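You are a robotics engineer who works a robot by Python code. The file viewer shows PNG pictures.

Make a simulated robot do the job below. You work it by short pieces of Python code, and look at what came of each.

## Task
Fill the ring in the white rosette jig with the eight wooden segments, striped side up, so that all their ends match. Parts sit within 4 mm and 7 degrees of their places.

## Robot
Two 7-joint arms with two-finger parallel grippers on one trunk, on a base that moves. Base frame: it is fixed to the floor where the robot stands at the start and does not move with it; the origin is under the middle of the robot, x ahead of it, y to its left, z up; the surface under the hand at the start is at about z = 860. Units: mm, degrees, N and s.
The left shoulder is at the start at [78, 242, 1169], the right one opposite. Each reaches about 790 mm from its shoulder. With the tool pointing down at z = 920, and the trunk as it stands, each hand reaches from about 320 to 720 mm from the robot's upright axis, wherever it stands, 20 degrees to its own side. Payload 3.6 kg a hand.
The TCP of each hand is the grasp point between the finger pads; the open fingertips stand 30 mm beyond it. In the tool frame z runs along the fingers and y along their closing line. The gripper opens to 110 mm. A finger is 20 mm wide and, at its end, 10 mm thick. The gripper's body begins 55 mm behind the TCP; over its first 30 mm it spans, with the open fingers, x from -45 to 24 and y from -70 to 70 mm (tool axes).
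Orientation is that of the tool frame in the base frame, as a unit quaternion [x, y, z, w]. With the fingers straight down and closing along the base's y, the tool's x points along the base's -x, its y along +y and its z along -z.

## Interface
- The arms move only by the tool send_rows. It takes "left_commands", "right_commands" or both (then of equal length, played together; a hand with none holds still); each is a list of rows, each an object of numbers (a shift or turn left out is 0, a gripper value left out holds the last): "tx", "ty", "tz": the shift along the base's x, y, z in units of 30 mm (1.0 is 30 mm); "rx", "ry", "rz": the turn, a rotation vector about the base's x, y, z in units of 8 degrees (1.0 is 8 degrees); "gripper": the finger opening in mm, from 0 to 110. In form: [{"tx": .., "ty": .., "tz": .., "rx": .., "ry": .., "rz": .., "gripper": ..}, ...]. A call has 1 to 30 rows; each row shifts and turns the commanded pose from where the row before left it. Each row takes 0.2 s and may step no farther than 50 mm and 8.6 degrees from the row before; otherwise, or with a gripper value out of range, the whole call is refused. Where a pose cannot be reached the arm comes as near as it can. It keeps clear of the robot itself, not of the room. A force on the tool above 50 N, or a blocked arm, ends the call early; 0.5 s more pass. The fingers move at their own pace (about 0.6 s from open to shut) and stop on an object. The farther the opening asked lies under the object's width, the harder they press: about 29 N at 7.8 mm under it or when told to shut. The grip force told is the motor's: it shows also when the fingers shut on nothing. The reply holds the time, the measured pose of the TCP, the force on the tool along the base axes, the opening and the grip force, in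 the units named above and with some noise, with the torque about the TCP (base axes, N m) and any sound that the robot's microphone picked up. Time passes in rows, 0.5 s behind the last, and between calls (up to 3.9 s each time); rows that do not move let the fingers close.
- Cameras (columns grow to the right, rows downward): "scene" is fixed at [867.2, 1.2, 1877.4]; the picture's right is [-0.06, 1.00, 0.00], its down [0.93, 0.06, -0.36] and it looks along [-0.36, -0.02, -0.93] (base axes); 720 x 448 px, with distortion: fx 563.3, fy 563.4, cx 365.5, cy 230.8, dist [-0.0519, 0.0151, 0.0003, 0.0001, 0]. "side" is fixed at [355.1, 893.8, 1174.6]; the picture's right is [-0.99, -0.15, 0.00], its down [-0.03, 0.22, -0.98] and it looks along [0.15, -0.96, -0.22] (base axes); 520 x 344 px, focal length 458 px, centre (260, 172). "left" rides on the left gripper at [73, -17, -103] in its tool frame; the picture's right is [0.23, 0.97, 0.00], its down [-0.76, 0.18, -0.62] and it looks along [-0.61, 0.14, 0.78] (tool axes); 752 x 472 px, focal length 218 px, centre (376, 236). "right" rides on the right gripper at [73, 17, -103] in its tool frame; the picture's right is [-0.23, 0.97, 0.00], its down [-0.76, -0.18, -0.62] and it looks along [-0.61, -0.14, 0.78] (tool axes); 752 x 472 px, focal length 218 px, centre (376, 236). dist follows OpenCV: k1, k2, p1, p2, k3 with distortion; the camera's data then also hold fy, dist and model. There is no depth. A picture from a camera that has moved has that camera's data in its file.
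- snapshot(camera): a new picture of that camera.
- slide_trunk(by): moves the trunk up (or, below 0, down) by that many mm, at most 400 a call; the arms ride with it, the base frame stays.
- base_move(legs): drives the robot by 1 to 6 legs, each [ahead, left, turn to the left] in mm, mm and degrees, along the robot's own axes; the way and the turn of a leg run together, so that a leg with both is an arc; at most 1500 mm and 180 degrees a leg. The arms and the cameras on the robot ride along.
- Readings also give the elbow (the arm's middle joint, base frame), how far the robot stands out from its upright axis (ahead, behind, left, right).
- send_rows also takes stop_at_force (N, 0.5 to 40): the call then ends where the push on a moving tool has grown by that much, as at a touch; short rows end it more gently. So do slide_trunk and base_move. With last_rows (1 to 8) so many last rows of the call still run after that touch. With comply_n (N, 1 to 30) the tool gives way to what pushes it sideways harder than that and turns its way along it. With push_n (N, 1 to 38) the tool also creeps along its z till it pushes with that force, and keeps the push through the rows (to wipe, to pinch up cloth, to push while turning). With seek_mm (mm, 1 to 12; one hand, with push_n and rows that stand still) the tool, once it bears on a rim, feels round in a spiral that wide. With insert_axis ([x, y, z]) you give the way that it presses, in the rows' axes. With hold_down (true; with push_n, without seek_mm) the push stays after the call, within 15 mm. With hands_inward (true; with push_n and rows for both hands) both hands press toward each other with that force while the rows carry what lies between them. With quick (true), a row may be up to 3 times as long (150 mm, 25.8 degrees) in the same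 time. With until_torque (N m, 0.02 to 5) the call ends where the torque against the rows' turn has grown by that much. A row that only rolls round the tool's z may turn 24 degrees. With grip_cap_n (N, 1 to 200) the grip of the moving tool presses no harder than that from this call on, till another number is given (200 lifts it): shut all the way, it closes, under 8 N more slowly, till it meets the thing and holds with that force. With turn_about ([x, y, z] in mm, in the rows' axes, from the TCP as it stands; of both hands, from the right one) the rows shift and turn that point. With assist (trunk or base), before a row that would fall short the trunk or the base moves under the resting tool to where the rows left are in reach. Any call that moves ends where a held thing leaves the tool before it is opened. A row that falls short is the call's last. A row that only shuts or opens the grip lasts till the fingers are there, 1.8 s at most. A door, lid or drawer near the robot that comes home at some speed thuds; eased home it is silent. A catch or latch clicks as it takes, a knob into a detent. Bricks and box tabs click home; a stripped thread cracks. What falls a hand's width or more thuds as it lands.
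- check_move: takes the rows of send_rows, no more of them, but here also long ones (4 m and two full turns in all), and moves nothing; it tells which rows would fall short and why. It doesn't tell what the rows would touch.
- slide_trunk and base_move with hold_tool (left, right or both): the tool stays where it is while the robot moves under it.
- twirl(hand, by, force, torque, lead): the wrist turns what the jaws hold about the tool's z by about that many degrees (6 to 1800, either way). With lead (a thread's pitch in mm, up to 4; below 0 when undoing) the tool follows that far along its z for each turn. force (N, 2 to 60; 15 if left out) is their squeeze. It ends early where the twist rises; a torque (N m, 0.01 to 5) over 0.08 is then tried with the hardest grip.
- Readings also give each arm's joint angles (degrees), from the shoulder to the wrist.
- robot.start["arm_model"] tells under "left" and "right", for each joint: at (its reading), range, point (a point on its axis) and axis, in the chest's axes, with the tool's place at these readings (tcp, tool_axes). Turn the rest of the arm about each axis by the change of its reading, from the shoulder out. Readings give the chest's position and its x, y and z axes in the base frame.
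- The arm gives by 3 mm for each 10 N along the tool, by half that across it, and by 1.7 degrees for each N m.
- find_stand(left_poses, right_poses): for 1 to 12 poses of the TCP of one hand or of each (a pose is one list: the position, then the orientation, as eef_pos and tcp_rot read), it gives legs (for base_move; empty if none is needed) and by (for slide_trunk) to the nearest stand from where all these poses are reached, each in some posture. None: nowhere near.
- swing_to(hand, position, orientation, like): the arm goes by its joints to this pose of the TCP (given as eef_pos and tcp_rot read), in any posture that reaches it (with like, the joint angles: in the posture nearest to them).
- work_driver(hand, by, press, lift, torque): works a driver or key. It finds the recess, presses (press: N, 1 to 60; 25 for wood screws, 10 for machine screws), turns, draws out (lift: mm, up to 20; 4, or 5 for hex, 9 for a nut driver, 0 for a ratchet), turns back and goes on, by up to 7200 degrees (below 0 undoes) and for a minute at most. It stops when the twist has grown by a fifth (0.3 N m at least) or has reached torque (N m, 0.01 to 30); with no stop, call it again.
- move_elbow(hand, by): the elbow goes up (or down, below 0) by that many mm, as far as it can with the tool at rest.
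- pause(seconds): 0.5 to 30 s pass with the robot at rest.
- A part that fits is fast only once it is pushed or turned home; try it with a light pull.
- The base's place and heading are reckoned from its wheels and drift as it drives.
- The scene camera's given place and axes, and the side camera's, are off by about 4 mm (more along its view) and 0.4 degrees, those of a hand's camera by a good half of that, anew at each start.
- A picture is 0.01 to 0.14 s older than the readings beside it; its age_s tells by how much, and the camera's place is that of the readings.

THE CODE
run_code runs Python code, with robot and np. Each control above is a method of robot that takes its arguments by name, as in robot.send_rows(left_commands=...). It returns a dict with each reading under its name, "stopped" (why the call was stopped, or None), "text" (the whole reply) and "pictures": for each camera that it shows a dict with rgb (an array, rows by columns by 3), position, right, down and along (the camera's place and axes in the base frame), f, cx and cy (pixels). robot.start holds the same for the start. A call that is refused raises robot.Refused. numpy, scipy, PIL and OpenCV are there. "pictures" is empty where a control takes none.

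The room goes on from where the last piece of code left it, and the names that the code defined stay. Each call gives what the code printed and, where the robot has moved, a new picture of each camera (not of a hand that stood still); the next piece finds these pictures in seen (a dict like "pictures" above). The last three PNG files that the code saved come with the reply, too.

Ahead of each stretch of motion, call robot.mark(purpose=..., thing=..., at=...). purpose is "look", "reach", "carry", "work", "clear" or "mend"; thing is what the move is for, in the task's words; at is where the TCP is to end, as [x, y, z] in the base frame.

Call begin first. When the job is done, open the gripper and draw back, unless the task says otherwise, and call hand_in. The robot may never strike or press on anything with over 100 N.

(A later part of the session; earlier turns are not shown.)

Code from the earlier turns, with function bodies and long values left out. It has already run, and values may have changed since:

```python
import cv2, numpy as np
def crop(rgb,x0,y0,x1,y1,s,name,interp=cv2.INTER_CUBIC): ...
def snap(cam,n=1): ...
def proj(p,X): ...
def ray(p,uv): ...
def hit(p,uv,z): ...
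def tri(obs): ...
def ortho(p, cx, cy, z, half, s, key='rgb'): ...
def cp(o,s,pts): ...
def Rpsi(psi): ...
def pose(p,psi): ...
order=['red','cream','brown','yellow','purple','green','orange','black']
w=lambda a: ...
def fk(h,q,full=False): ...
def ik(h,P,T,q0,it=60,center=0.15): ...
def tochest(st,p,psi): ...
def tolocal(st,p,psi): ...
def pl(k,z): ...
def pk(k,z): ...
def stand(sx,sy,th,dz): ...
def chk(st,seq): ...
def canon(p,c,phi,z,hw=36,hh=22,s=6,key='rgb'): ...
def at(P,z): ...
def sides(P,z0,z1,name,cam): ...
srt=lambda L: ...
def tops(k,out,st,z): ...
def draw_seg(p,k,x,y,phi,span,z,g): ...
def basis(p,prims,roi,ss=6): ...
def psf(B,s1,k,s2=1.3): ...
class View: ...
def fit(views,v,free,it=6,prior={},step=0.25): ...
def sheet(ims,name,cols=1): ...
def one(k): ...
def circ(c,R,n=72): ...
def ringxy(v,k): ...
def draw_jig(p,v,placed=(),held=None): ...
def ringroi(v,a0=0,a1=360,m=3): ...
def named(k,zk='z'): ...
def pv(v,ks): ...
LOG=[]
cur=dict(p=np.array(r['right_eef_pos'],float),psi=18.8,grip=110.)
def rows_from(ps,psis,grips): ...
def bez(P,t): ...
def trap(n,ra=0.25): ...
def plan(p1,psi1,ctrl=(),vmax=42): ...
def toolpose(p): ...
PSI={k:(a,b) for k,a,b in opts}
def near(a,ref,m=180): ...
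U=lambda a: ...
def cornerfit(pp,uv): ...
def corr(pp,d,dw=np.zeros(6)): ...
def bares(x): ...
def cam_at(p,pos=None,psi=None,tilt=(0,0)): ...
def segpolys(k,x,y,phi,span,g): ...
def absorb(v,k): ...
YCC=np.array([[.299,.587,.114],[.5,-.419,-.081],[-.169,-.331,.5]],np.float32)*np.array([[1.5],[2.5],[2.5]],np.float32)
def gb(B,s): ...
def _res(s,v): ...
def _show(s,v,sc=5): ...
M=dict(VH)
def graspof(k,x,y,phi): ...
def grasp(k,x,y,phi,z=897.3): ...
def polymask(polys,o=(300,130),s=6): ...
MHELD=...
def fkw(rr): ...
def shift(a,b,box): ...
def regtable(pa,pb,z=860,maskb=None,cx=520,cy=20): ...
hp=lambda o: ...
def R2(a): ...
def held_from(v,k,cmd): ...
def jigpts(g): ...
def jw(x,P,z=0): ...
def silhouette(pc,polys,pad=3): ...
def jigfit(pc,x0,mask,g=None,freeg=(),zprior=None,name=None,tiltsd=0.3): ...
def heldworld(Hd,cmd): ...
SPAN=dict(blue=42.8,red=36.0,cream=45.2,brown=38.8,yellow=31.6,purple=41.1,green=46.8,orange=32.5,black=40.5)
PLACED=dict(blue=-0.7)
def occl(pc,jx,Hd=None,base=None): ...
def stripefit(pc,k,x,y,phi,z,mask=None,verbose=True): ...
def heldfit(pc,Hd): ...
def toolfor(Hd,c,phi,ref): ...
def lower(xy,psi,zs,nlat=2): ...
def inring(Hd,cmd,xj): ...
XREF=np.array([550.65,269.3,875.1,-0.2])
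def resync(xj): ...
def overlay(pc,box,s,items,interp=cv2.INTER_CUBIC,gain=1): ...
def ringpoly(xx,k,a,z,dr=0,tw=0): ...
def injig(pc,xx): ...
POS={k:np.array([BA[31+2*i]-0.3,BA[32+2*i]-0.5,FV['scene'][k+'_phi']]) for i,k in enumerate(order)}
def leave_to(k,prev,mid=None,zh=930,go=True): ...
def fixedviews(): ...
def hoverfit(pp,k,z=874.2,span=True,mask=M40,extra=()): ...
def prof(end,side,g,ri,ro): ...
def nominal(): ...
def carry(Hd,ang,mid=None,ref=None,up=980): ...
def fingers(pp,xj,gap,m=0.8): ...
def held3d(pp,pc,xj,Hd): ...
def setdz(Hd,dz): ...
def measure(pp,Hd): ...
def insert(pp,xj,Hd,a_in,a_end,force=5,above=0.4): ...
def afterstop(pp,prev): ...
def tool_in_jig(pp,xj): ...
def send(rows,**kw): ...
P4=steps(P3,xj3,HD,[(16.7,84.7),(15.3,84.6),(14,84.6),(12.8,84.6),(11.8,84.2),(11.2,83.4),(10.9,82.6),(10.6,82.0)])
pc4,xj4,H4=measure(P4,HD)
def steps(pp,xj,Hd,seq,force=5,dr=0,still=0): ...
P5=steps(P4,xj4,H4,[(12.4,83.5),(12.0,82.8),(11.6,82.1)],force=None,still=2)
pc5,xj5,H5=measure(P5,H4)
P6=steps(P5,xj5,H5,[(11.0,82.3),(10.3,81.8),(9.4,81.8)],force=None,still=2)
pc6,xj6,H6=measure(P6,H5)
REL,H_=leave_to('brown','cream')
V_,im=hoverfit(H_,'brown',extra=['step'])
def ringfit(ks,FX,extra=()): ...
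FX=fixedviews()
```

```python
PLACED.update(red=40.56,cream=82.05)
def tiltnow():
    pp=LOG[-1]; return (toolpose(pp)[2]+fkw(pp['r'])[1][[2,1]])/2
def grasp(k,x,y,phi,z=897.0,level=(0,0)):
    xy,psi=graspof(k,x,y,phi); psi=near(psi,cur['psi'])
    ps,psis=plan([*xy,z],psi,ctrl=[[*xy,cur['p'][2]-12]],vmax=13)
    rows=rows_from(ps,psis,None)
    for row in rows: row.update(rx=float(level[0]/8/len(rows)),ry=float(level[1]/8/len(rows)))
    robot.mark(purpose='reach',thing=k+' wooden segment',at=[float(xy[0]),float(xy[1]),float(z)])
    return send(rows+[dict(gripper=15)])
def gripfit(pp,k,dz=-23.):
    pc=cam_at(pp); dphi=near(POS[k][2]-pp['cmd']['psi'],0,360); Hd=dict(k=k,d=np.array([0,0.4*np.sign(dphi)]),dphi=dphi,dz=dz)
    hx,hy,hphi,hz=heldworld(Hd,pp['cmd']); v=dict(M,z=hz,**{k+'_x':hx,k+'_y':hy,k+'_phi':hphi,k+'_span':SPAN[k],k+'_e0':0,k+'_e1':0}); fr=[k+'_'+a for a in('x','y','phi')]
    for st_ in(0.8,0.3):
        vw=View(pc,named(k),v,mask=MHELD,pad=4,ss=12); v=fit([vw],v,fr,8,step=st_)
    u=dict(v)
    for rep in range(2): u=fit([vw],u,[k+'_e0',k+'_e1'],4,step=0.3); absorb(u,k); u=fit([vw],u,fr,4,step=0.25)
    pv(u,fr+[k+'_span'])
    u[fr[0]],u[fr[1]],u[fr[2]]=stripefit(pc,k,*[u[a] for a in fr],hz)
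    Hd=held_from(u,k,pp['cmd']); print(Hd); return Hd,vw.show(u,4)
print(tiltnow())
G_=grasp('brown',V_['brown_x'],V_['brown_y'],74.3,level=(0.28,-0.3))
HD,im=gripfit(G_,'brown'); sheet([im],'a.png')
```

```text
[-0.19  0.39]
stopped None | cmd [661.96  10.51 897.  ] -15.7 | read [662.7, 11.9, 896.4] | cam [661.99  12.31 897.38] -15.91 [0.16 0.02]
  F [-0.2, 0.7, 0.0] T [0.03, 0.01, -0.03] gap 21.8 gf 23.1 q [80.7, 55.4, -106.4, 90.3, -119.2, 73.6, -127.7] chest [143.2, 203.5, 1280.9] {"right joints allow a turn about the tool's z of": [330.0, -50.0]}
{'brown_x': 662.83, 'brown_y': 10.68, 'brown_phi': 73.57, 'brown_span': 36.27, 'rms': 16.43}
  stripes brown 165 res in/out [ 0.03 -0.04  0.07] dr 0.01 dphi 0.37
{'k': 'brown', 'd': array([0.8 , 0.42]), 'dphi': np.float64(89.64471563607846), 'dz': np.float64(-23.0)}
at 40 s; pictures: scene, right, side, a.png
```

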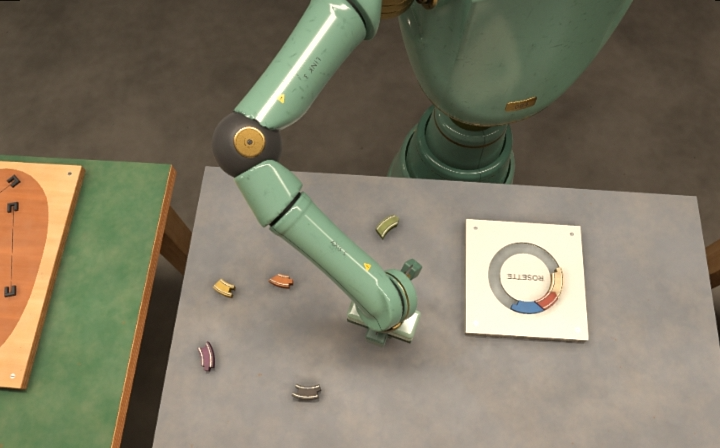

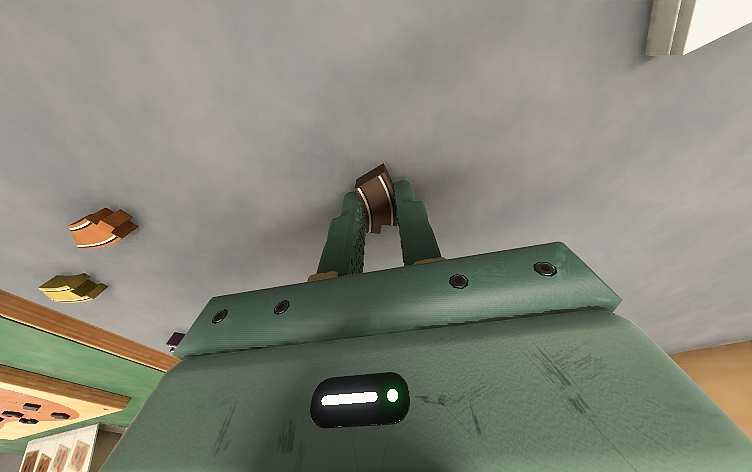

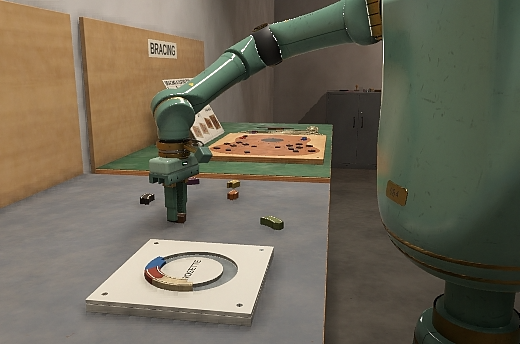

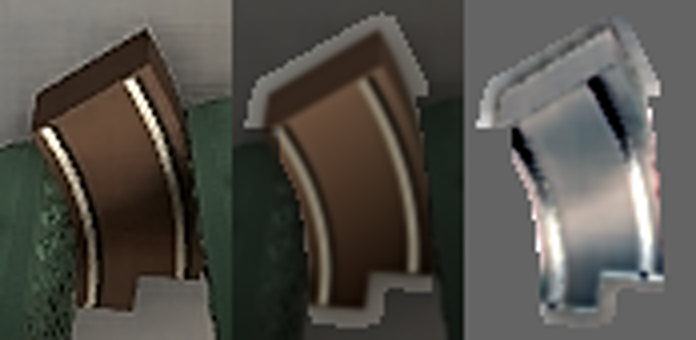

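```python
def _res(s,v):
    B,names=basis(s.p,s.drawf(s.p,v),s.roi,s.ss); ex=[]
    for i,nm in enumerate(names):
        b=B[...,i]
        if nm in('bg','plate','floor','isle') or nm.endswith('_top') or nm.endswith('_w'):
            n=b[s.m].sum()
            if n<30 or (nm.endswith('_w') and n<70): continue
            ex+=[b*s.gx,b*s.gy]
            if nm in('bg','floor'): ex+=[b*gb(1-b,4)]
            if nm in('plate','floor','isle'): ex+=[b*s.gx**2,b*s.gy**2,b*s.gx*s.gy,b*s.gx**3,b*s.gy**3,b*s.gx**2*s.gy,b*s.gx*s.gy**2]
            elif n>500 or nm.endswith('_w'): ex+=[b*s.gy**2,b*s.gy**3,b*s.gx*s.gy,b*s.gy**4]
    B=np.dstack([B]+ex); B=np.ascontiguousarray(B[...,np.abs(B[s.m]).sum(0)>1e-3])
    if not hasattr(s,'Y'): s.Y=gb(s.I@YCC.T,0.7)
    BL=gb(psf(B,v[s.pre+'s'],v[s.pre+'k']),0.7); BC=gb(B,1.05); o=[]
    for Bx,ch in((BL,[0]),(BC,[1,2])):
        A=Bx[s.m].astype(np.float64); c=np.linalg.solve(A.T@A+0.005*np.eye(A.shape[1]),A.T@s.Y[s.m][:,ch]); o.append(A@c)
    s.M=np.hstack(o); return (s.M-s.Y[s.m]).ravel()
View.res=_res
def recentre(n=2):
    # shift my record of the commanded pose so that the jig is expected at XREF
    e=np.mean([0.5*(toolpose(q)[0]+[0.5,-2.6,-0.3])+0.5*(np.array(q['r']['right_eef_pos'])+[-0.4,-1.8,-0.1])-q['cmd']['p'] for q in LOG[-n:]],0)
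    cur['p']=cur['p']+e; cur['psi']+=np.mean([near(toolpose(q)[1]-q['cmd']['psi'],0,360) for q in LOG[-n:]]); print('recentre',e)
def carry(Hd,ang,mid=None,ref=None,up=980,lead=8):
    k=Hd['k']; xy,psi=toolfor(Hd,XREF,ang+XREF[3],PSI[k][1] if ref is None else ref); z=888.2+14.9-Hd['dz']
    ps,psis=plan([*xy,z],psi,ctrl=[[*cur['p'][:2],up]]+([mid] if mid is not None else [])+[[*(xy+1.5*lead*U(ang+90)),975],[*(xy+lead*U(ang+90)),z+30]],vmax=40)
    rows=rows_from(ps,psis,None); rows+=[{}]*(len(rows)<30); t=robot.check_move(right_commands=rows)['text']; print(len(rows),np.round(ps[:5]-ps[0]).tolist(),t)
    if not t.startswith('every'): return None
    robot.mark(purpose='carry',thing=k+' wooden segment',at=[float(xy[0]),float(xy[1]),float(884.5-Hd['dz'])])
    return send(rows)
HD,im=gripfit(G_,'brown',-23.6); recentre()
AT=123.7
P1=carry(HD,AT+3.3,up=960)
if P1:
    pc1,xj,HD=measure(P1,HD); sheet([held3d(P1,pc1,xj,HD)],'b.png')
```

```text
{'brown_x': 663.41, 'brown_y': 10.43, 'brown_phi': 73.58, 'brown_span': 36.92, 'rms': 7.55}
  stripes brown 165 res in/out [ 0.   -0.    0.06] dr 0.03 dphi 0.05
{'k': 'brown', 'd': array([1.42, 0.35]), 'dphi': np.float64(89.32770305030313), 'dz': np.float64(-23.600000000000023)}
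recentre [ 1.26 -0.45 -0.52]
14 [[0.0, 0.0, 0.0], [-0.0, 1.0, 6.0], [-6.0, 11.0, 19.0], [-18.0, 34.0, 32.0], [-35.0, 66.0, 43.0]] every row is in reach
stopped None | cmd [514.94 314.67 926.7 ] 37.47 | read [515.7, 317.1, 927.3] | cam [515.31 316.28 929.28] 37.51 [-0.06 -0.18]
  F [-0.7, 0.6, -0.1] T [0.05, -0.02, 0.03] gap 21.8 gf 23.2 q [85.2, 11.5, -108.2, 91.2, -124.2, 83.6, -139.9] chest [143.2, 203.9, 1280.4] {"right joints allow a turn about the tool's z of": [330.0, -40.0]}
jig [550.8  269.89 873.9   -0.29   0.01   0.16] {} mad 0.10 [(124, -0.0), (126, -0.05), (37, -0.0), (33, -0.0), (48, -0.0), (69, 0.0)]
  stripes brown 165 res in/out [-0.    0.    0.06] dr -0.01 dphi 0.01
{'k': 'brown', 'd': array([1.42, 0.34]), 'dphi': np.float64(89.33403167912107), 'dz': np.float64(-23.600000000000023)} {'dr': -0.39, 'ang': 127.56, 'twist': -0.47, 'top': 29.09}
height scan (hand, side) {-1.5: (9.32, 11.92), -1: (8.84, 9.89), -0.5: (8.5, 8.59), 0: (8.14, 8.19), 0.5: (7.94, 8.72), 1: (7.8, 10.05), 1.5: (7.76, 11.17)}
at 43 s; pictures: scene, right, side, b.png
```

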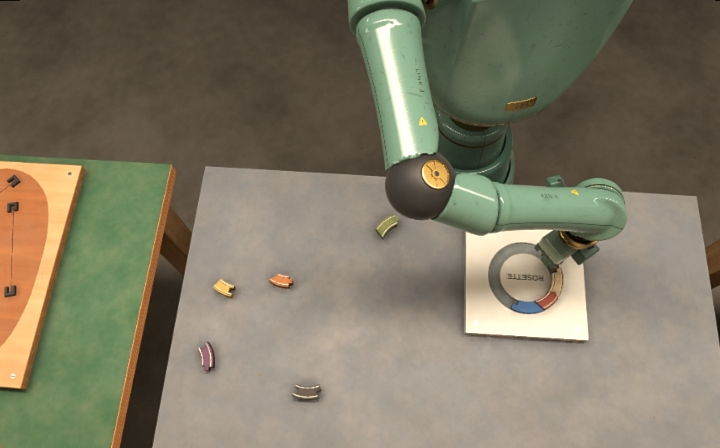

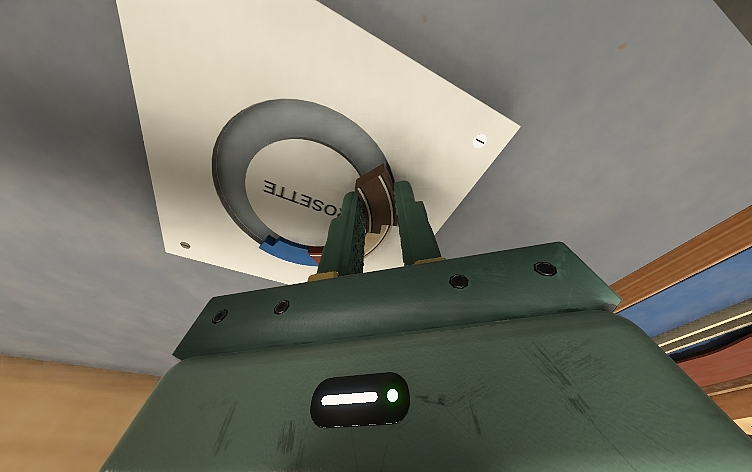

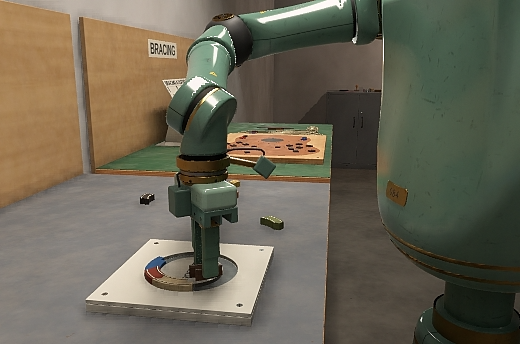

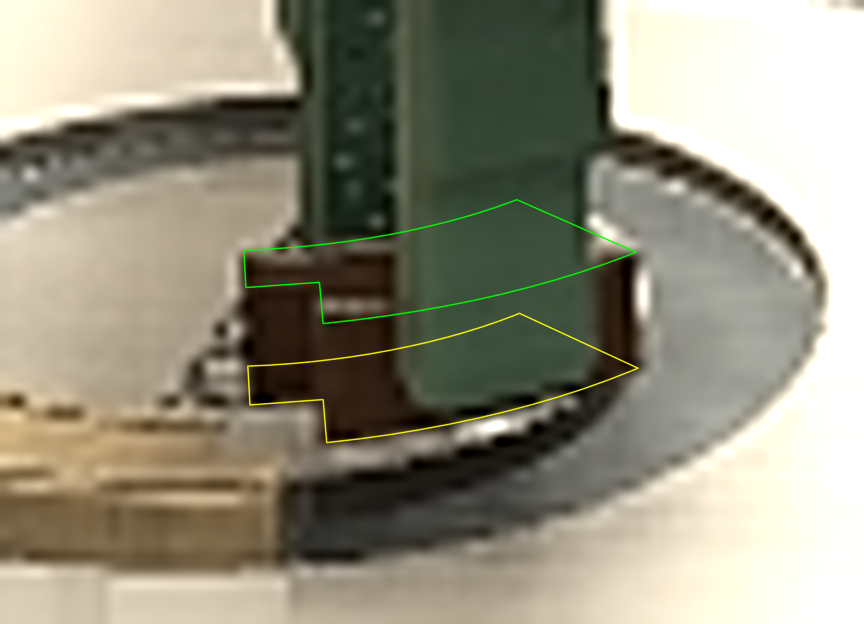

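```python
hoverfit(H_,'brown',extra=['step']); SPAN['brown']=36.8; print(nominal()); AT=123.9
P2=steps(P1,xj,HD,[(27.6,AT+3.3),(25.4,AT+2.95),(23.2,AT+2.6),(21,AT+2.25),(19,AT+1.9),(17.4,AT+1.65),(16.3,AT+1.5)],force=10)
pc2,xj2,HD=measure(P2,HD)
```

```text
{'brown_x': 662.32, 'brown_y': 10.87, 'brown_phi': 74.34, 'brown_span': 36.96, 'sd': 7.48, 'step': 4.1, 'rms': 5.05}
(1.05, {'red': 40.49, 'cream': 82.12, 'brown': 124.29, 'yellow': 159.04, 'purple': 195.34, 'green': 239.47, 'orange': 279.96, 'black': 317.24})
stopped None | cmd [516.44 316.3  913.91] 35.77 | read [515.0, 318.3, 914.4] | cam [515.5  318.1  914.78] 35.93 [-0.18  0.11]
  F [-0.2, 0.1, -0.1] T [0.02, 0.02, 0.02] gap 21.8 gf 23.4 q [83.5, 10.6, -108.6, 88.9, -124.6, 82.6, -138.9] chest [143.3, 203.8, 1280.4] {"right joints allow a turn about the tool's z of": [330.0, -40.0]}
jig [551.41 269.7  875.03  -0.41   0.1   -0.04] {} mad 0.10 [(122, -0.0), (125, -0.0), (25, -0.0), (34, 0.0), (46, 0.0), (69, -0.0)]
  stripes brown 168 res in/out [ 0.   -0.    0.06] dr 0.01 dphi -0.02
{'k': 'brown', 'd': array([1.42, 0.35]), 'dphi': np.float64(89.31623263533396), 'dz': np.float64(-23.600000000000023)} {'dr': 0.52, 'ang': 125.9, 'twist': -0.4, 'top': 15.22}
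at 45 s; pictures: scene, right, side
```

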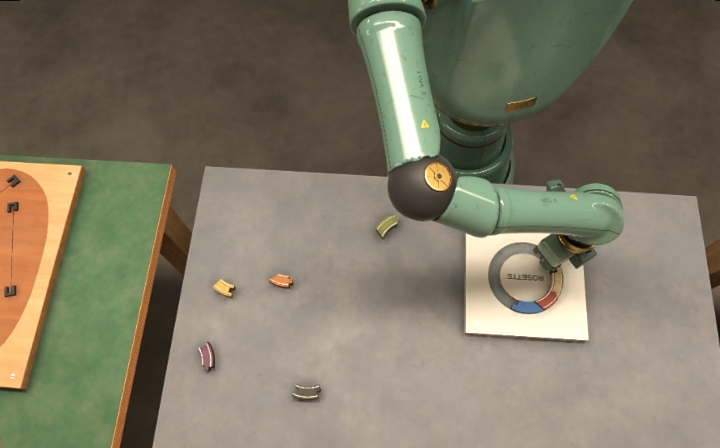

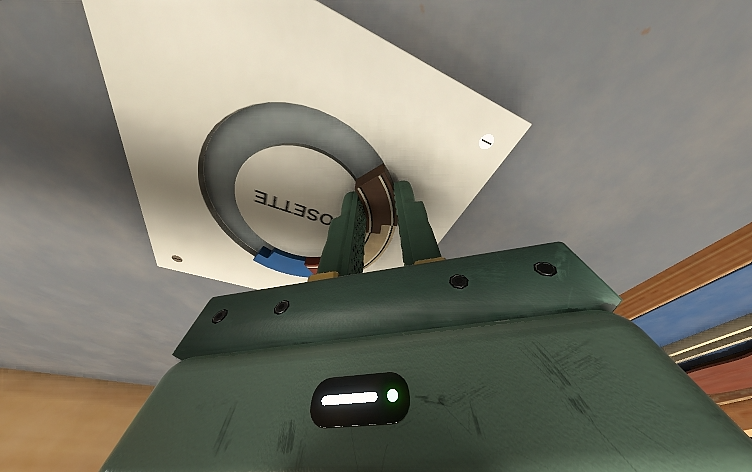

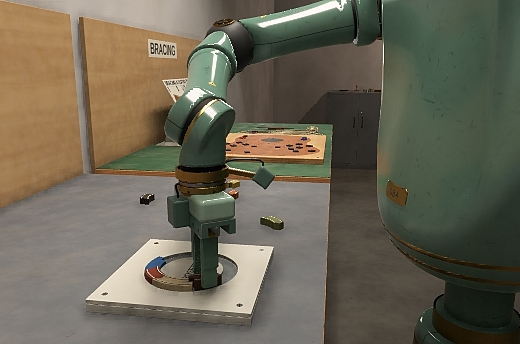

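```python
P3=steps(P2,xj2,HD,[(15.2,AT+1.4),(14.9,AT+1.1),(13.7,AT+0.8),(12.4,AT+0.4),(11.2,AT),(10.3,AT-0.2),(9.6,AT-0.2)],force=10,dr=-0.1,still=1)
pc3,xj3,H3=measure(P3,HD)
crop(P3['rgb'],320,140,440,280,6,'a.png',cv2.INTER_LANCZOS4)
```

```text
stopped None | cmd [518.6  317.08 908.29] 33.97 | read [518.2, 321.1, 908.3] | cam [518.04 319.93 909.1 ] 33.87 [-0.23  0.24]
  F [-1.2, -1.3, 0.8] T [-0.02, -0.01, -0.03] gap 21.8 gf 22.6 q [82.8, 10.2, -108.4, 87.4, -124.6, 82.4, -137.8] chest [143.2, 203.7, 1280.4] {"right joints allow a turn about the tool's z of": [330.0, -40.0]}
jig [551.48 269.25 874.4   -0.15   0.17  -0.22] {} mad 0.10 [(122, -0.0), (126, -0.05), (19, 0.1), (36, 0.0), (43, 0.0), (69, 0.01)]
  stripes brown 168 res in/out [ 0.01 -0.01  0.06] dr -0.00 dphi -0.01
{'k': 'brown', 'd': array([1.42, 0.34]), 'dphi': np.float64(89.3108413653072), 'dz': np.float64(-23.600000000000023)} {'dr': 0.31, 'ang': 123.25, 'twist': 0.18, 'top': 10.27}
at 47 s; pictures: scene, right, side, a.png
```

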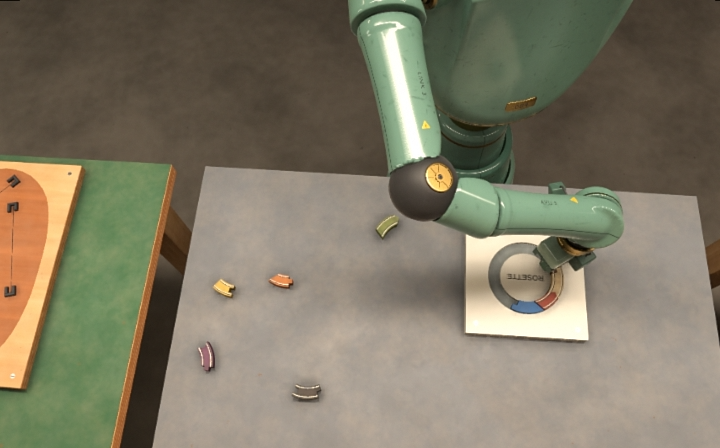

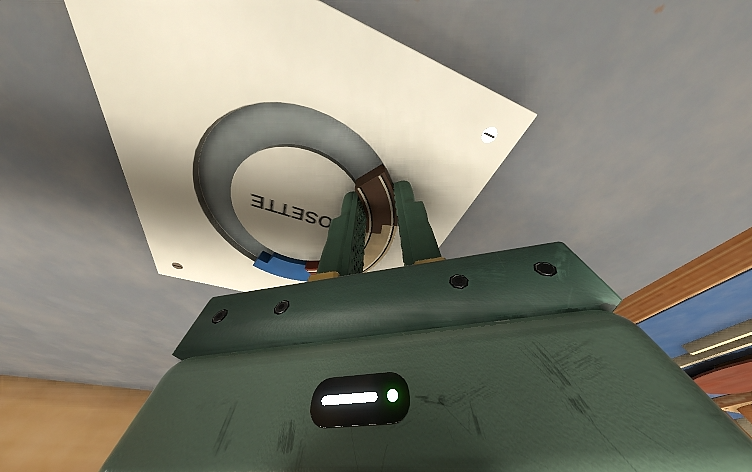

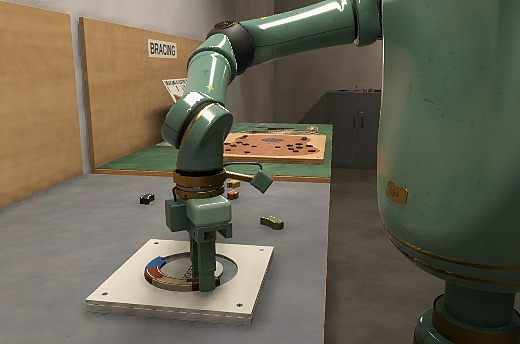

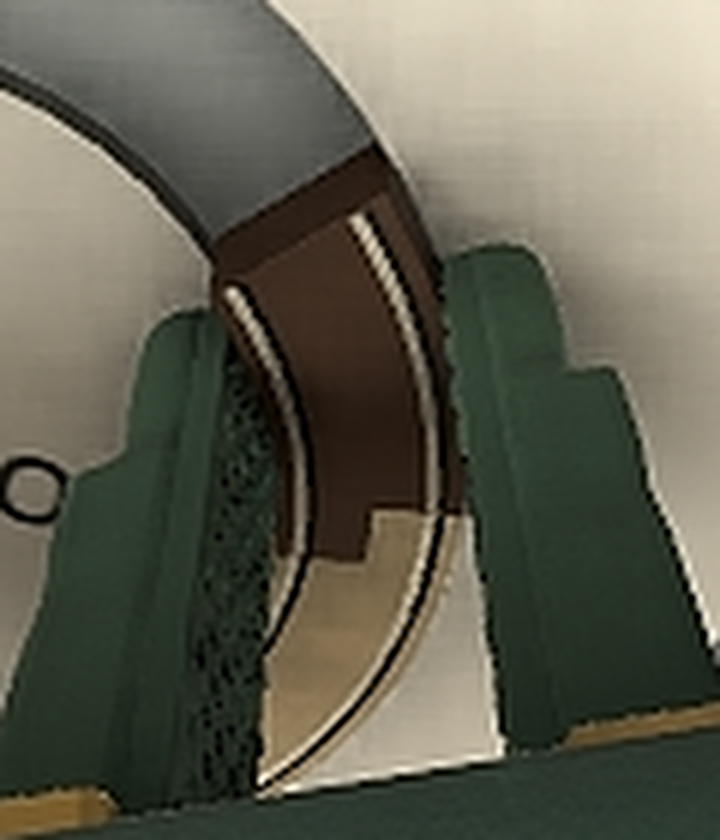

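```python
def leave_to(k,prev,mid=None,zh=930,sink=0):
    xy,psi=graspof(k,*POS[k]); p0=cur['p']-[0,0,sink]
    ctrl=[[p0[0],p0[1],985]]+([mid] if mid is not None else [])+[[*xy,zh+35 if mid is None else zh+15]]
    C=bez([p0,*ctrl,[*xy,zh]],np.linspace(0,1,400)); s=np.r_[0,np.cumsum(np.linalg.norm(np.diff(C,axis=0),axis=1))]; dpsi=psi-cur['psi']
    for n in range(6,60):
        ps=np.stack([np.interp(trap(n)*s[-1],s,C[:,j]) for j in range(3)],1); i0=int(np.argmax(ps[:,2]>p0[2]+9)); u=np.r_[np.zeros(i0),trap(n-i0,0.25 if abs(dpsi)<100 else 0.1)]
        if np.linalg.norm(np.diff(ps,axis=0),axis=1).max()<=42 and np.abs(dpsi*np.diff(u)).max()<=8.5: break
    rows=rows_from(ps,cur['psi']+dpsi*u,None); rows+=[{}]*(len(rows)!=30)
    cr=[{a:sum(r_.get(a,0) for r_ in rows[i:i+2]) for a in('tx','ty','tz','rz')} for i in range(0,len(rows),2)]
    t=robot.check_move(right_commands=cr)['text']; print(len(rows),np.round(ps[:5]-p0,1).tolist(),t)
    if not t.startswith('every'): return None,None
    robot.mark(purpose='clear',thing=prev+' wooden segment',at=[float(a) for a in p0])
    q=send(([dict(tz=-sink/30)] if sink else [])+[dict(gripper=40)])
    robot.mark(purpose='reach',thing=k+' wooden segment',at=[float(xy[0]),float(xy[1]),897])
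    if len(rows)>30: send(rows[:len(rows)//2]); rows=rows[len(rows)//2:]
    return q,send(rows)
PLACED['brown']=123.25; resync(xj3)
REL,H_=leave_to('yellow','brown',mid=[600,0,960],sink=0.8)
V_,im=hoverfit(H_,'yellow',extra=['tab','tw'])
FX=fixedviews(); ringfit(['red','cream','brown'],FX); sheet([im],'a.png')
```

```text
23 [[0.0, 0.0, 0.0], [0.1, -0.3, 3.5], [1.0, -4.0, 13.0], [4.0, -16.5, 24.4], [9.0, -38.2, 33.8]] every row is in reach
stopped None | cmd [517.82 317.16 908.18] 33.92 | read [518.2, 320.1, 908.3] | cam [518.74 320.16 909.08] 33.93 [0.2  0.34]
  F [-0.6, -0.5, 0.6] T [-0.03, -0.03, 0.02] gap 40.3 gf 0.1 q [82.5, 10.7, -108.4, 87.7, -124.7, 81.8, -137.7] chest [143.2, 203.8, 1280.4] {"right joints allow a turn about the tool's z of": [330.0, -40.0]}
stopped None | cmd [ 603.21 -286.2   930.  ] -114.0 | read [601.3, -284.2, 927.7] | cam [ 603.16 -282.58  928.13] -114.14 [ 0.16 -0.  ]
  F [0.1, 0.7, 0.7] T [-0.04, -0.01, 0.0] gap 40.3 gf 0.1 q [73.1, 91.8, -100.3, 86.4, -105.8, 68.7, -72.3] chest [143.3, 203.4, 1280.8] {"right joints allow a turn about the tool's z of": [240.0, -100.0]}
{'yellow_x': 604.94, 'yellow_y': -287.91, 'yellow_phi': -25.11, 'yellow_span': 30.92, 'sd': 7.52, 'tab': 3.54, 'tw': 4.43, 'rms': 7.93}
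jig [550.59 269.67 876.04  -0.13  -0.09  -0.03] {} mad 0.10 [(20, -0.1), (26, -0.1), (84, -0.0), (74, -0.0), (18, -0.0)]
{'red_phi': 40.65, 'red_dz': -0.27, 'red_dr': 0.02, 'red_dphi': -0.37, 'rms': 5.47}
{'cream_phi': 81.67, 'cream_dz': -0.35, 'cream_dr': 0.13, 'cream_dphi': 0.05, 'rms': 6.24}
{'brown_phi': 123.6, 'brown_dz': -0.23, 'brown_dr': -0.48, 'brown_dphi': -0.07, 'rms': 5.44}
at 52 s; pictures: scene, right, side, a.png
```

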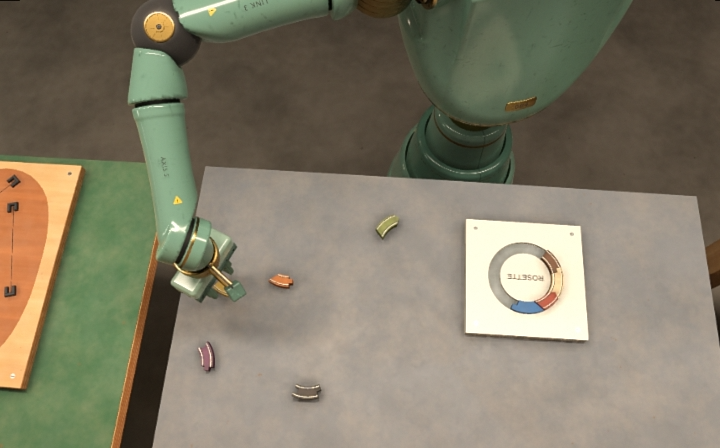

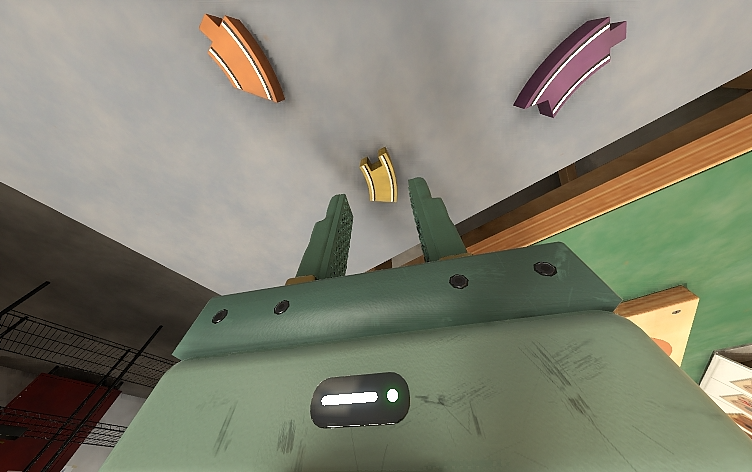

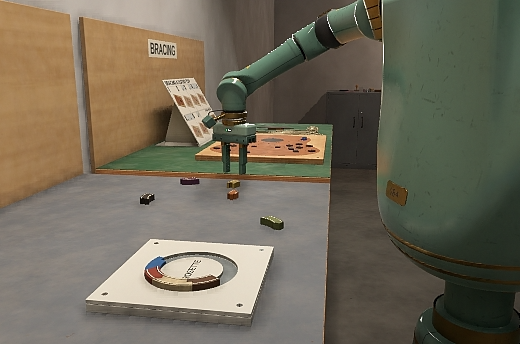

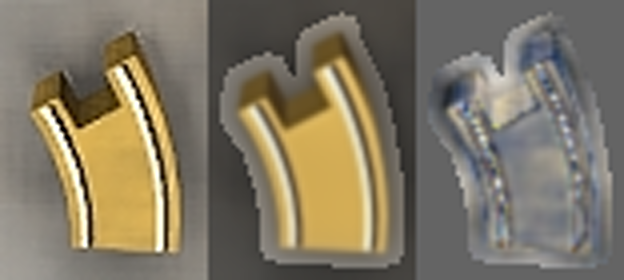

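```python
PLACED.update(red=40.6,cream=81.75,brown=123.55)
Vp,im1=hoverfit(H_,'purple',875.5,extra=['tab','tw','vee']); Vo,im2=hoverfit(H_,'orange',875.5,extra=['tab','tw','slant']); V_,im=hoverfit(H_,'yellow',875.3)
G_=grasp('yellow',V_['yellow_x'],V_['yellow_y'],V_['yellow_phi'],z=897.9)
HD,im=gripfit(G_,'yellow'); sheet([im,im1],'a.png')
```

```text
{'purple_x': 732.27, 'purple_y': -297.63, 'purple_phi': 107.11, 'purple_span': 40.21, 'sd': 7.45, 'tab': 3.41, 'tw': 4.44, 'vee': 3.41, 'rms': 6.35}
{'orange_x': 584.55, 'orange_y': -181.32, 'orange_phi': -10.79, 'orange_span': 32.48, 'sd': 7.46, 'tab': 3.46, 'tw': 4.46, 'slant': 5.47, 'rms': 6.37}
{'yellow_x': 605.19, 'yellow_y': -287.48, 'yellow_phi': -25.06, 'yellow_span': 30.71, 'sd': 7.47, 'rms': 7.87}
stopped None | cmd [ 605.2  -286.37  897.9 ] -114.06 | read [605.5, -284.4, 897.7] | cam [ 604.48 -282.78  897.22] -114.03 [0.21 0.05]
  F [-0.1, -0.8, -0.1] T [-0.01, -0.01, -0.03] gap 21.8 gf 23.6 q [69.8, 87.9, -102.3, 82.0, -101.8, 62.5, -71.6] chest [143.1, 203.5, 1280.8] {"right joints allow a turn about the tool's z of": [240.0, -100.0]}
{'yellow_x': 605.22, 'yellow_y': -287.48, 'yellow_phi': -24.96, 'yellow_span': 30.61, 'rms': 8.75}
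  stripes yellow 152 res in/out [ 0.06 -0.06  0.08] dr -0.04 dphi -0.10
{'k': 'yellow', 'd': array([1.  , 0.42]), 'dphi': np.float64(89.00807603155936), 'dz': np.float64(-23.0)}
at 54 s; pictures: scene, right, side, a.png
```

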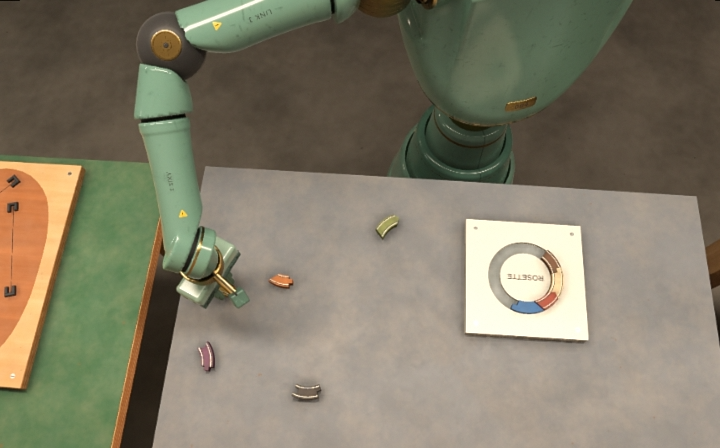

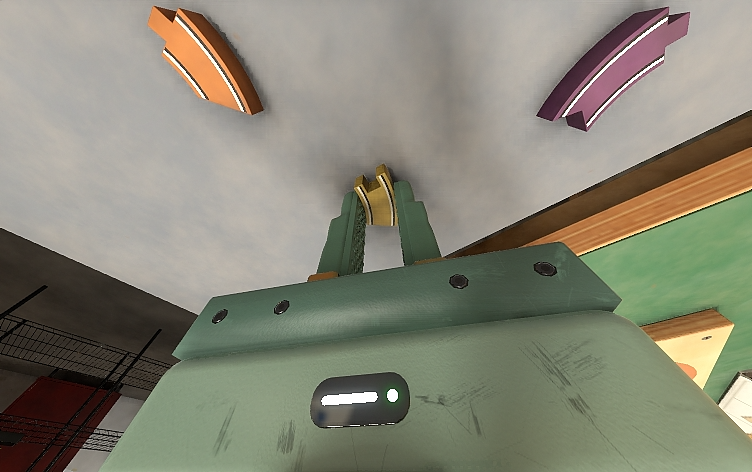

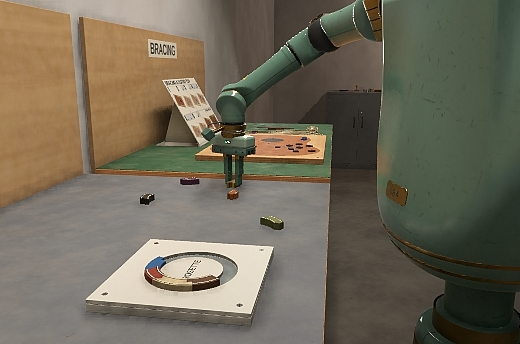

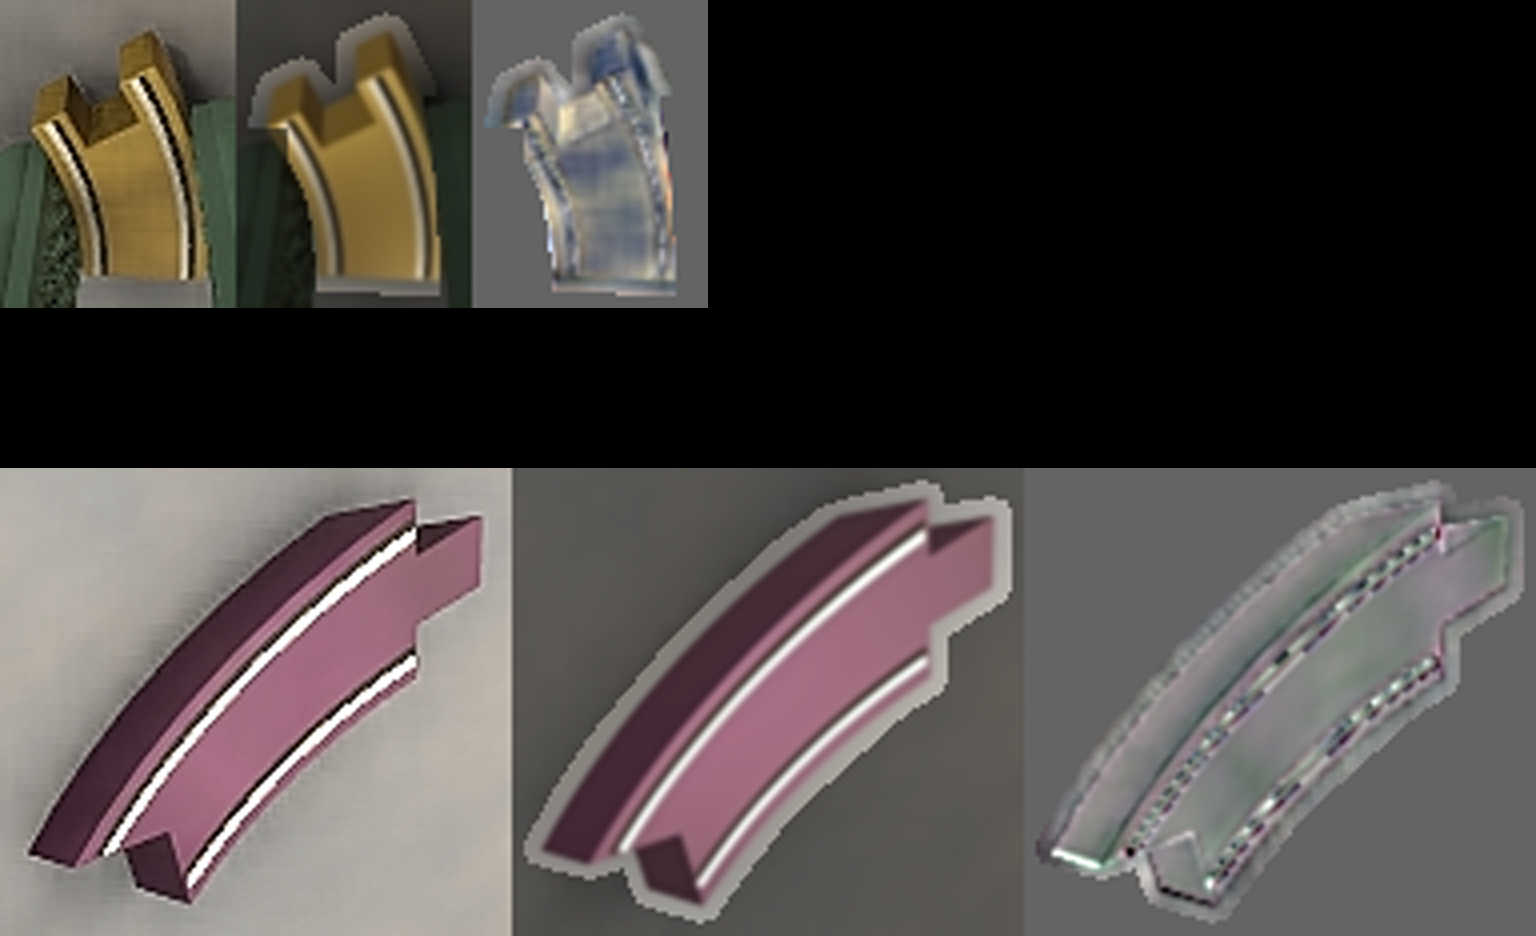

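```python
SPAN.update(yellow=30.8,purple=40.3,orange=32.6,brown=36.9); print(nominal())
POS['purple']=np.array([731.5,-296.5,107.1]); POS['orange']=np.array([583.8,-180.5,-10.6])
def plan(p1,psi1,ctrl=(),vmax=42):
    C=bez([cur['p'],*ctrl,p1],np.linspace(0,1,400)); s=np.r_[0,np.cumsum(np.linalg.norm(np.diff(C,axis=0),axis=1))]
    for n in range(2,31):
        u=trap(n); ps=np.stack([np.interp(u*s[-1],s,C[:,j]) for j in range(3)],1); psis=cur['psi']+(psi1-cur['psi'])*(u if abs(psi1-cur['psi'])<120 else trap(n,0.14))
        if np.linalg.norm(np.diff(ps,axis=0),axis=1).max()<=vmax and np.abs(np.diff(psis)).max()<=8.4: break
    return ps,psis
HD,im=gripfit(G_,'yellow',-23.9); recentre()
AT=158.1
P1=carry(HD,AT+3.0,mid=[640,0,940],up=975)
if P1:
    pc1,xj,HD=measure(P1,HD); sheet([held3d(P1,pc1,xj,HD)],'b.png')
```

```text
(0.98, {'red': 40.42, 'cream': 81.97, 'brown': 124.12, 'yellow': 158.95, 'purple': 195.48, 'green': 239.73, 'orange': 280.13, 'black': 317.31})
{'yellow_x': 604.95, 'yellow_y': -287.9, 'yellow_phi': -24.98, 'yellow_span': 30.8, 'rms': 8.57}
  stripes yellow 153 res in/out [ 0.01 -0.01  0.05] dr -0.07 dphi -0.05
{'k': 'yellow', 'd': array([1.5 , 0.32]), 'dphi': np.float64(89.02828312750212), 'dz': np.float64(-23.899999999999977)}
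recentre [-0.55  0.59 -1.46]
27 [[0.0, 0.0, 0.0], [0.0, 0.0, 2.0], [0.0, 2.0, 9.0], [1.0, 9.0, 19.0], [2.0, 23.0, 28.0]] every row is in reach
stopped None | cmd [495.61 286.78 927.  ] 71.87 | read [496.1, 288.0, 926.5] | cam [497.08 287.33 927.44] 71.76 [-0.09 -0.06]
  F [0.6, 0.3, -0.1] T [-0.02, 0.0, -0.04] gap 21.8 gf 22.8 q [88.1, 14.9, -112.7, 100.0, -123.7, 79.9, -167.2] chest [144.8, 204.0, 1279.7] {"right joints allow a turn about the tool's z of": [360.0, -10.0]}
jig [550.14 271.21 874.8    0.09   0.02  -0.25] {} mad 0.10 [(100, -0.05), (101, -0.1), (60, -0.0), (10, 0.0), (65, -0.0), (52, 0.01)]
  stripes yellow 153 res in/out [ 0.01 -0.01  0.05] dr -0.01 dphi -0.04
{'k': 'yellow', 'd': array([1.5 , 0.31]), 'dphi': np.float64(88.98445657224327), 'dz': np.float64(-23.899999999999977)} {'dr': -1.09, 'ang': 162.45, 'twist': -1.69, 'top': 28.53}
height scan (hand, side) {-1.5: (15.44, 12.98), -1: (15.35, 12.59), -0.5: (15.26, 12.34), 0: (15.27, 12.27), 0.5: (15.4, 11.19), 1: (15.53, 11.82), 1.5: (15.75, 12.17)}
at 59 s; pictures: scene, right, side, b.png
```

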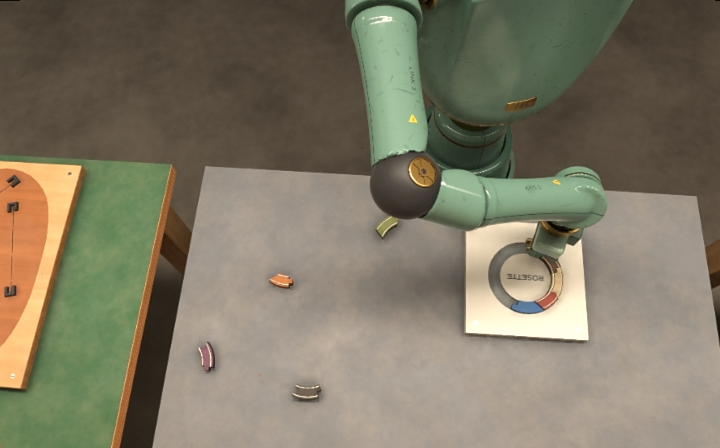

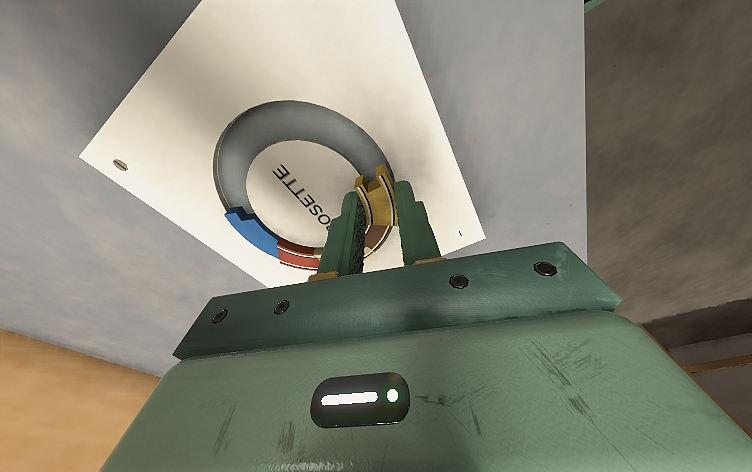

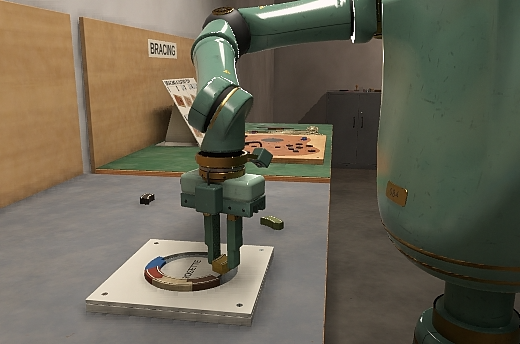

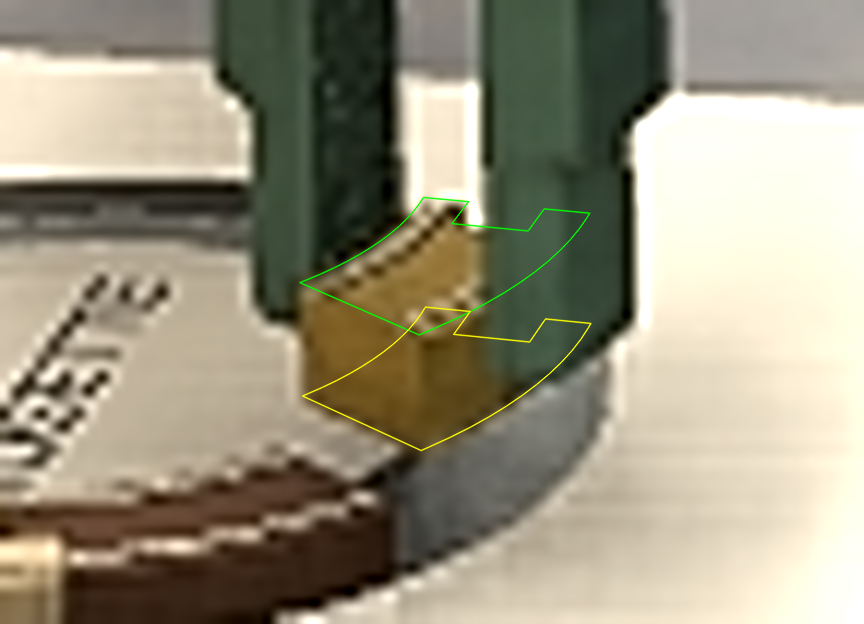

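```python
P2=steps(P1,xj,HD,[(27.4,AT+2.9),(25.4,AT+2.6),(23.2,AT+2.3),(21,AT+2.0),(19.2,AT+1.7),(17.7,AT+1.5),(16.7,AT+1.35)],force=10)
pc2,xj2,HD=measure(P2,HD)
```

```text
stopped None | cmd [495.52 289.99 915.17] 70.56 | read [496.4, 291.8, 916.6] | cam [497.59 290.99 917.79] 70.66 [-0.09 -0.12]
  F [0.7, -1.2, 0.2] T [0.01, -0.01, 0.02] gap 21.8 gf 23.1 q [86.7, 13.8, -113.0, 97.9, -124.2, 79.0, -166.4] chest [144.7, 204.2, 1279.7] {"right joints allow a turn about the tool's z of": [360.0, -10.0]}
jig [549.47 269.92 874.44  -0.34   0.11   0.01] {} mad 0.10 [(101, -0.09), (103, -0.1), (56, -0.02), (1, -0.0), (63, -0.01), (49, 0.0)]
  stripes yellow 153 res in/out [ 0.01 -0.01  0.05] dr 0.01 dphi 0.02
{'k': 'yellow', 'd': array([1.5 , 0.32]), 'dphi': np.float64(89.00513111146398), 'dz': np.float64(-23.899999999999977)} {'dr': -0.16, 'ang': 158.45, 'twist': 1.45, 'top': 16.77}
at 61 s; pictures: scene, right, side
```

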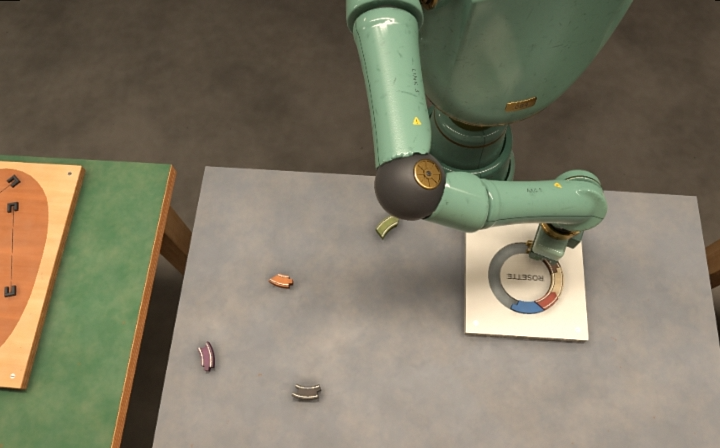

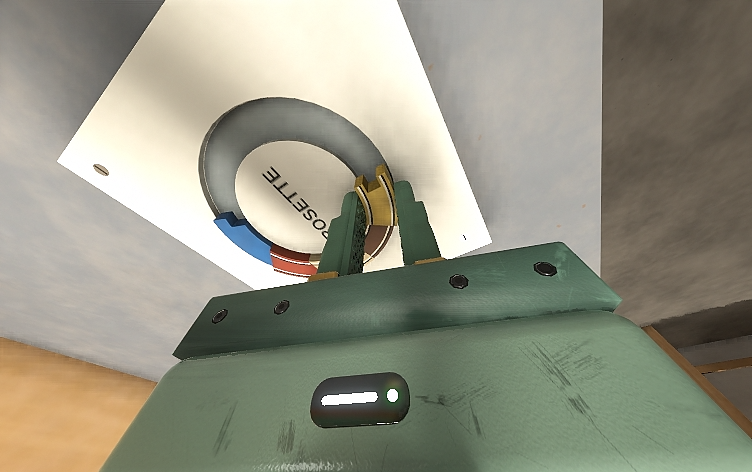

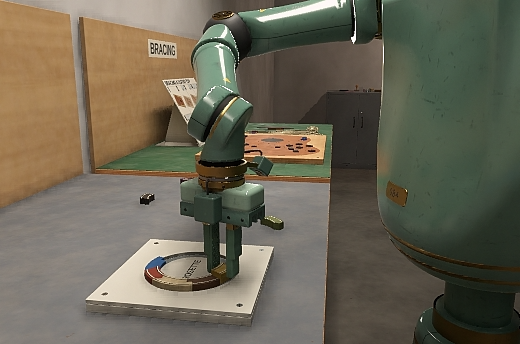

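```python
P3=steps(P2,xj2,HD,[(16.1,158.45),(15.0,158.45),(13.7,158.4),(12.4,158.35),(11.2,158.3),(10.2,158.25),(9.3,158.25)],force=10,still=1)
pc3,xj3,H3=measure(P3,HD)
crop(P3['rgb'],320,140,440,280,6,'a.png',cv2.INTER_LANCZOS4)
```

```text
stopped None | cmd [495.41 290.25 907.7 ] 68.91 | read [497.3, 291.9, 909.4] | cam [496.9  291.56 909.91] 68.93 [-0.08  0.13]
  F [-0.3, -0.3, 2.0] T [0.0, 0.05, -0.01] gap 21.8 gf 23.1 q [84.6, 14.2, -112.1, 97.0, -125.9, 79.6, -165.5] chest [143.5, 204.6, 1280.3] {"right joints allow a turn about the tool's z of": [360.0, -10.0]}
jig [549.74 271.28 874.49  -0.23   0.    -0.16] {} mad 0.10 [(98, -0.1), (101, -0.11), (50, -0.0), (63, 0.0), (51, 0.0)]
  stripes yellow 153 res in/out [ 0.01 -0.    0.05] dr -0.00 dphi -0.02
{'k': 'yellow', 'd': array([1.5 , 0.32]), 'dphi': np.float64(88.98852996381481), 'dz': np.float64(-23.899999999999977)} {'dr': -0.25, 'ang': 159.5, 'twist': -1.37, 'top': 9.46}
at 63 s; pictures: scene, right, side, a.png
```

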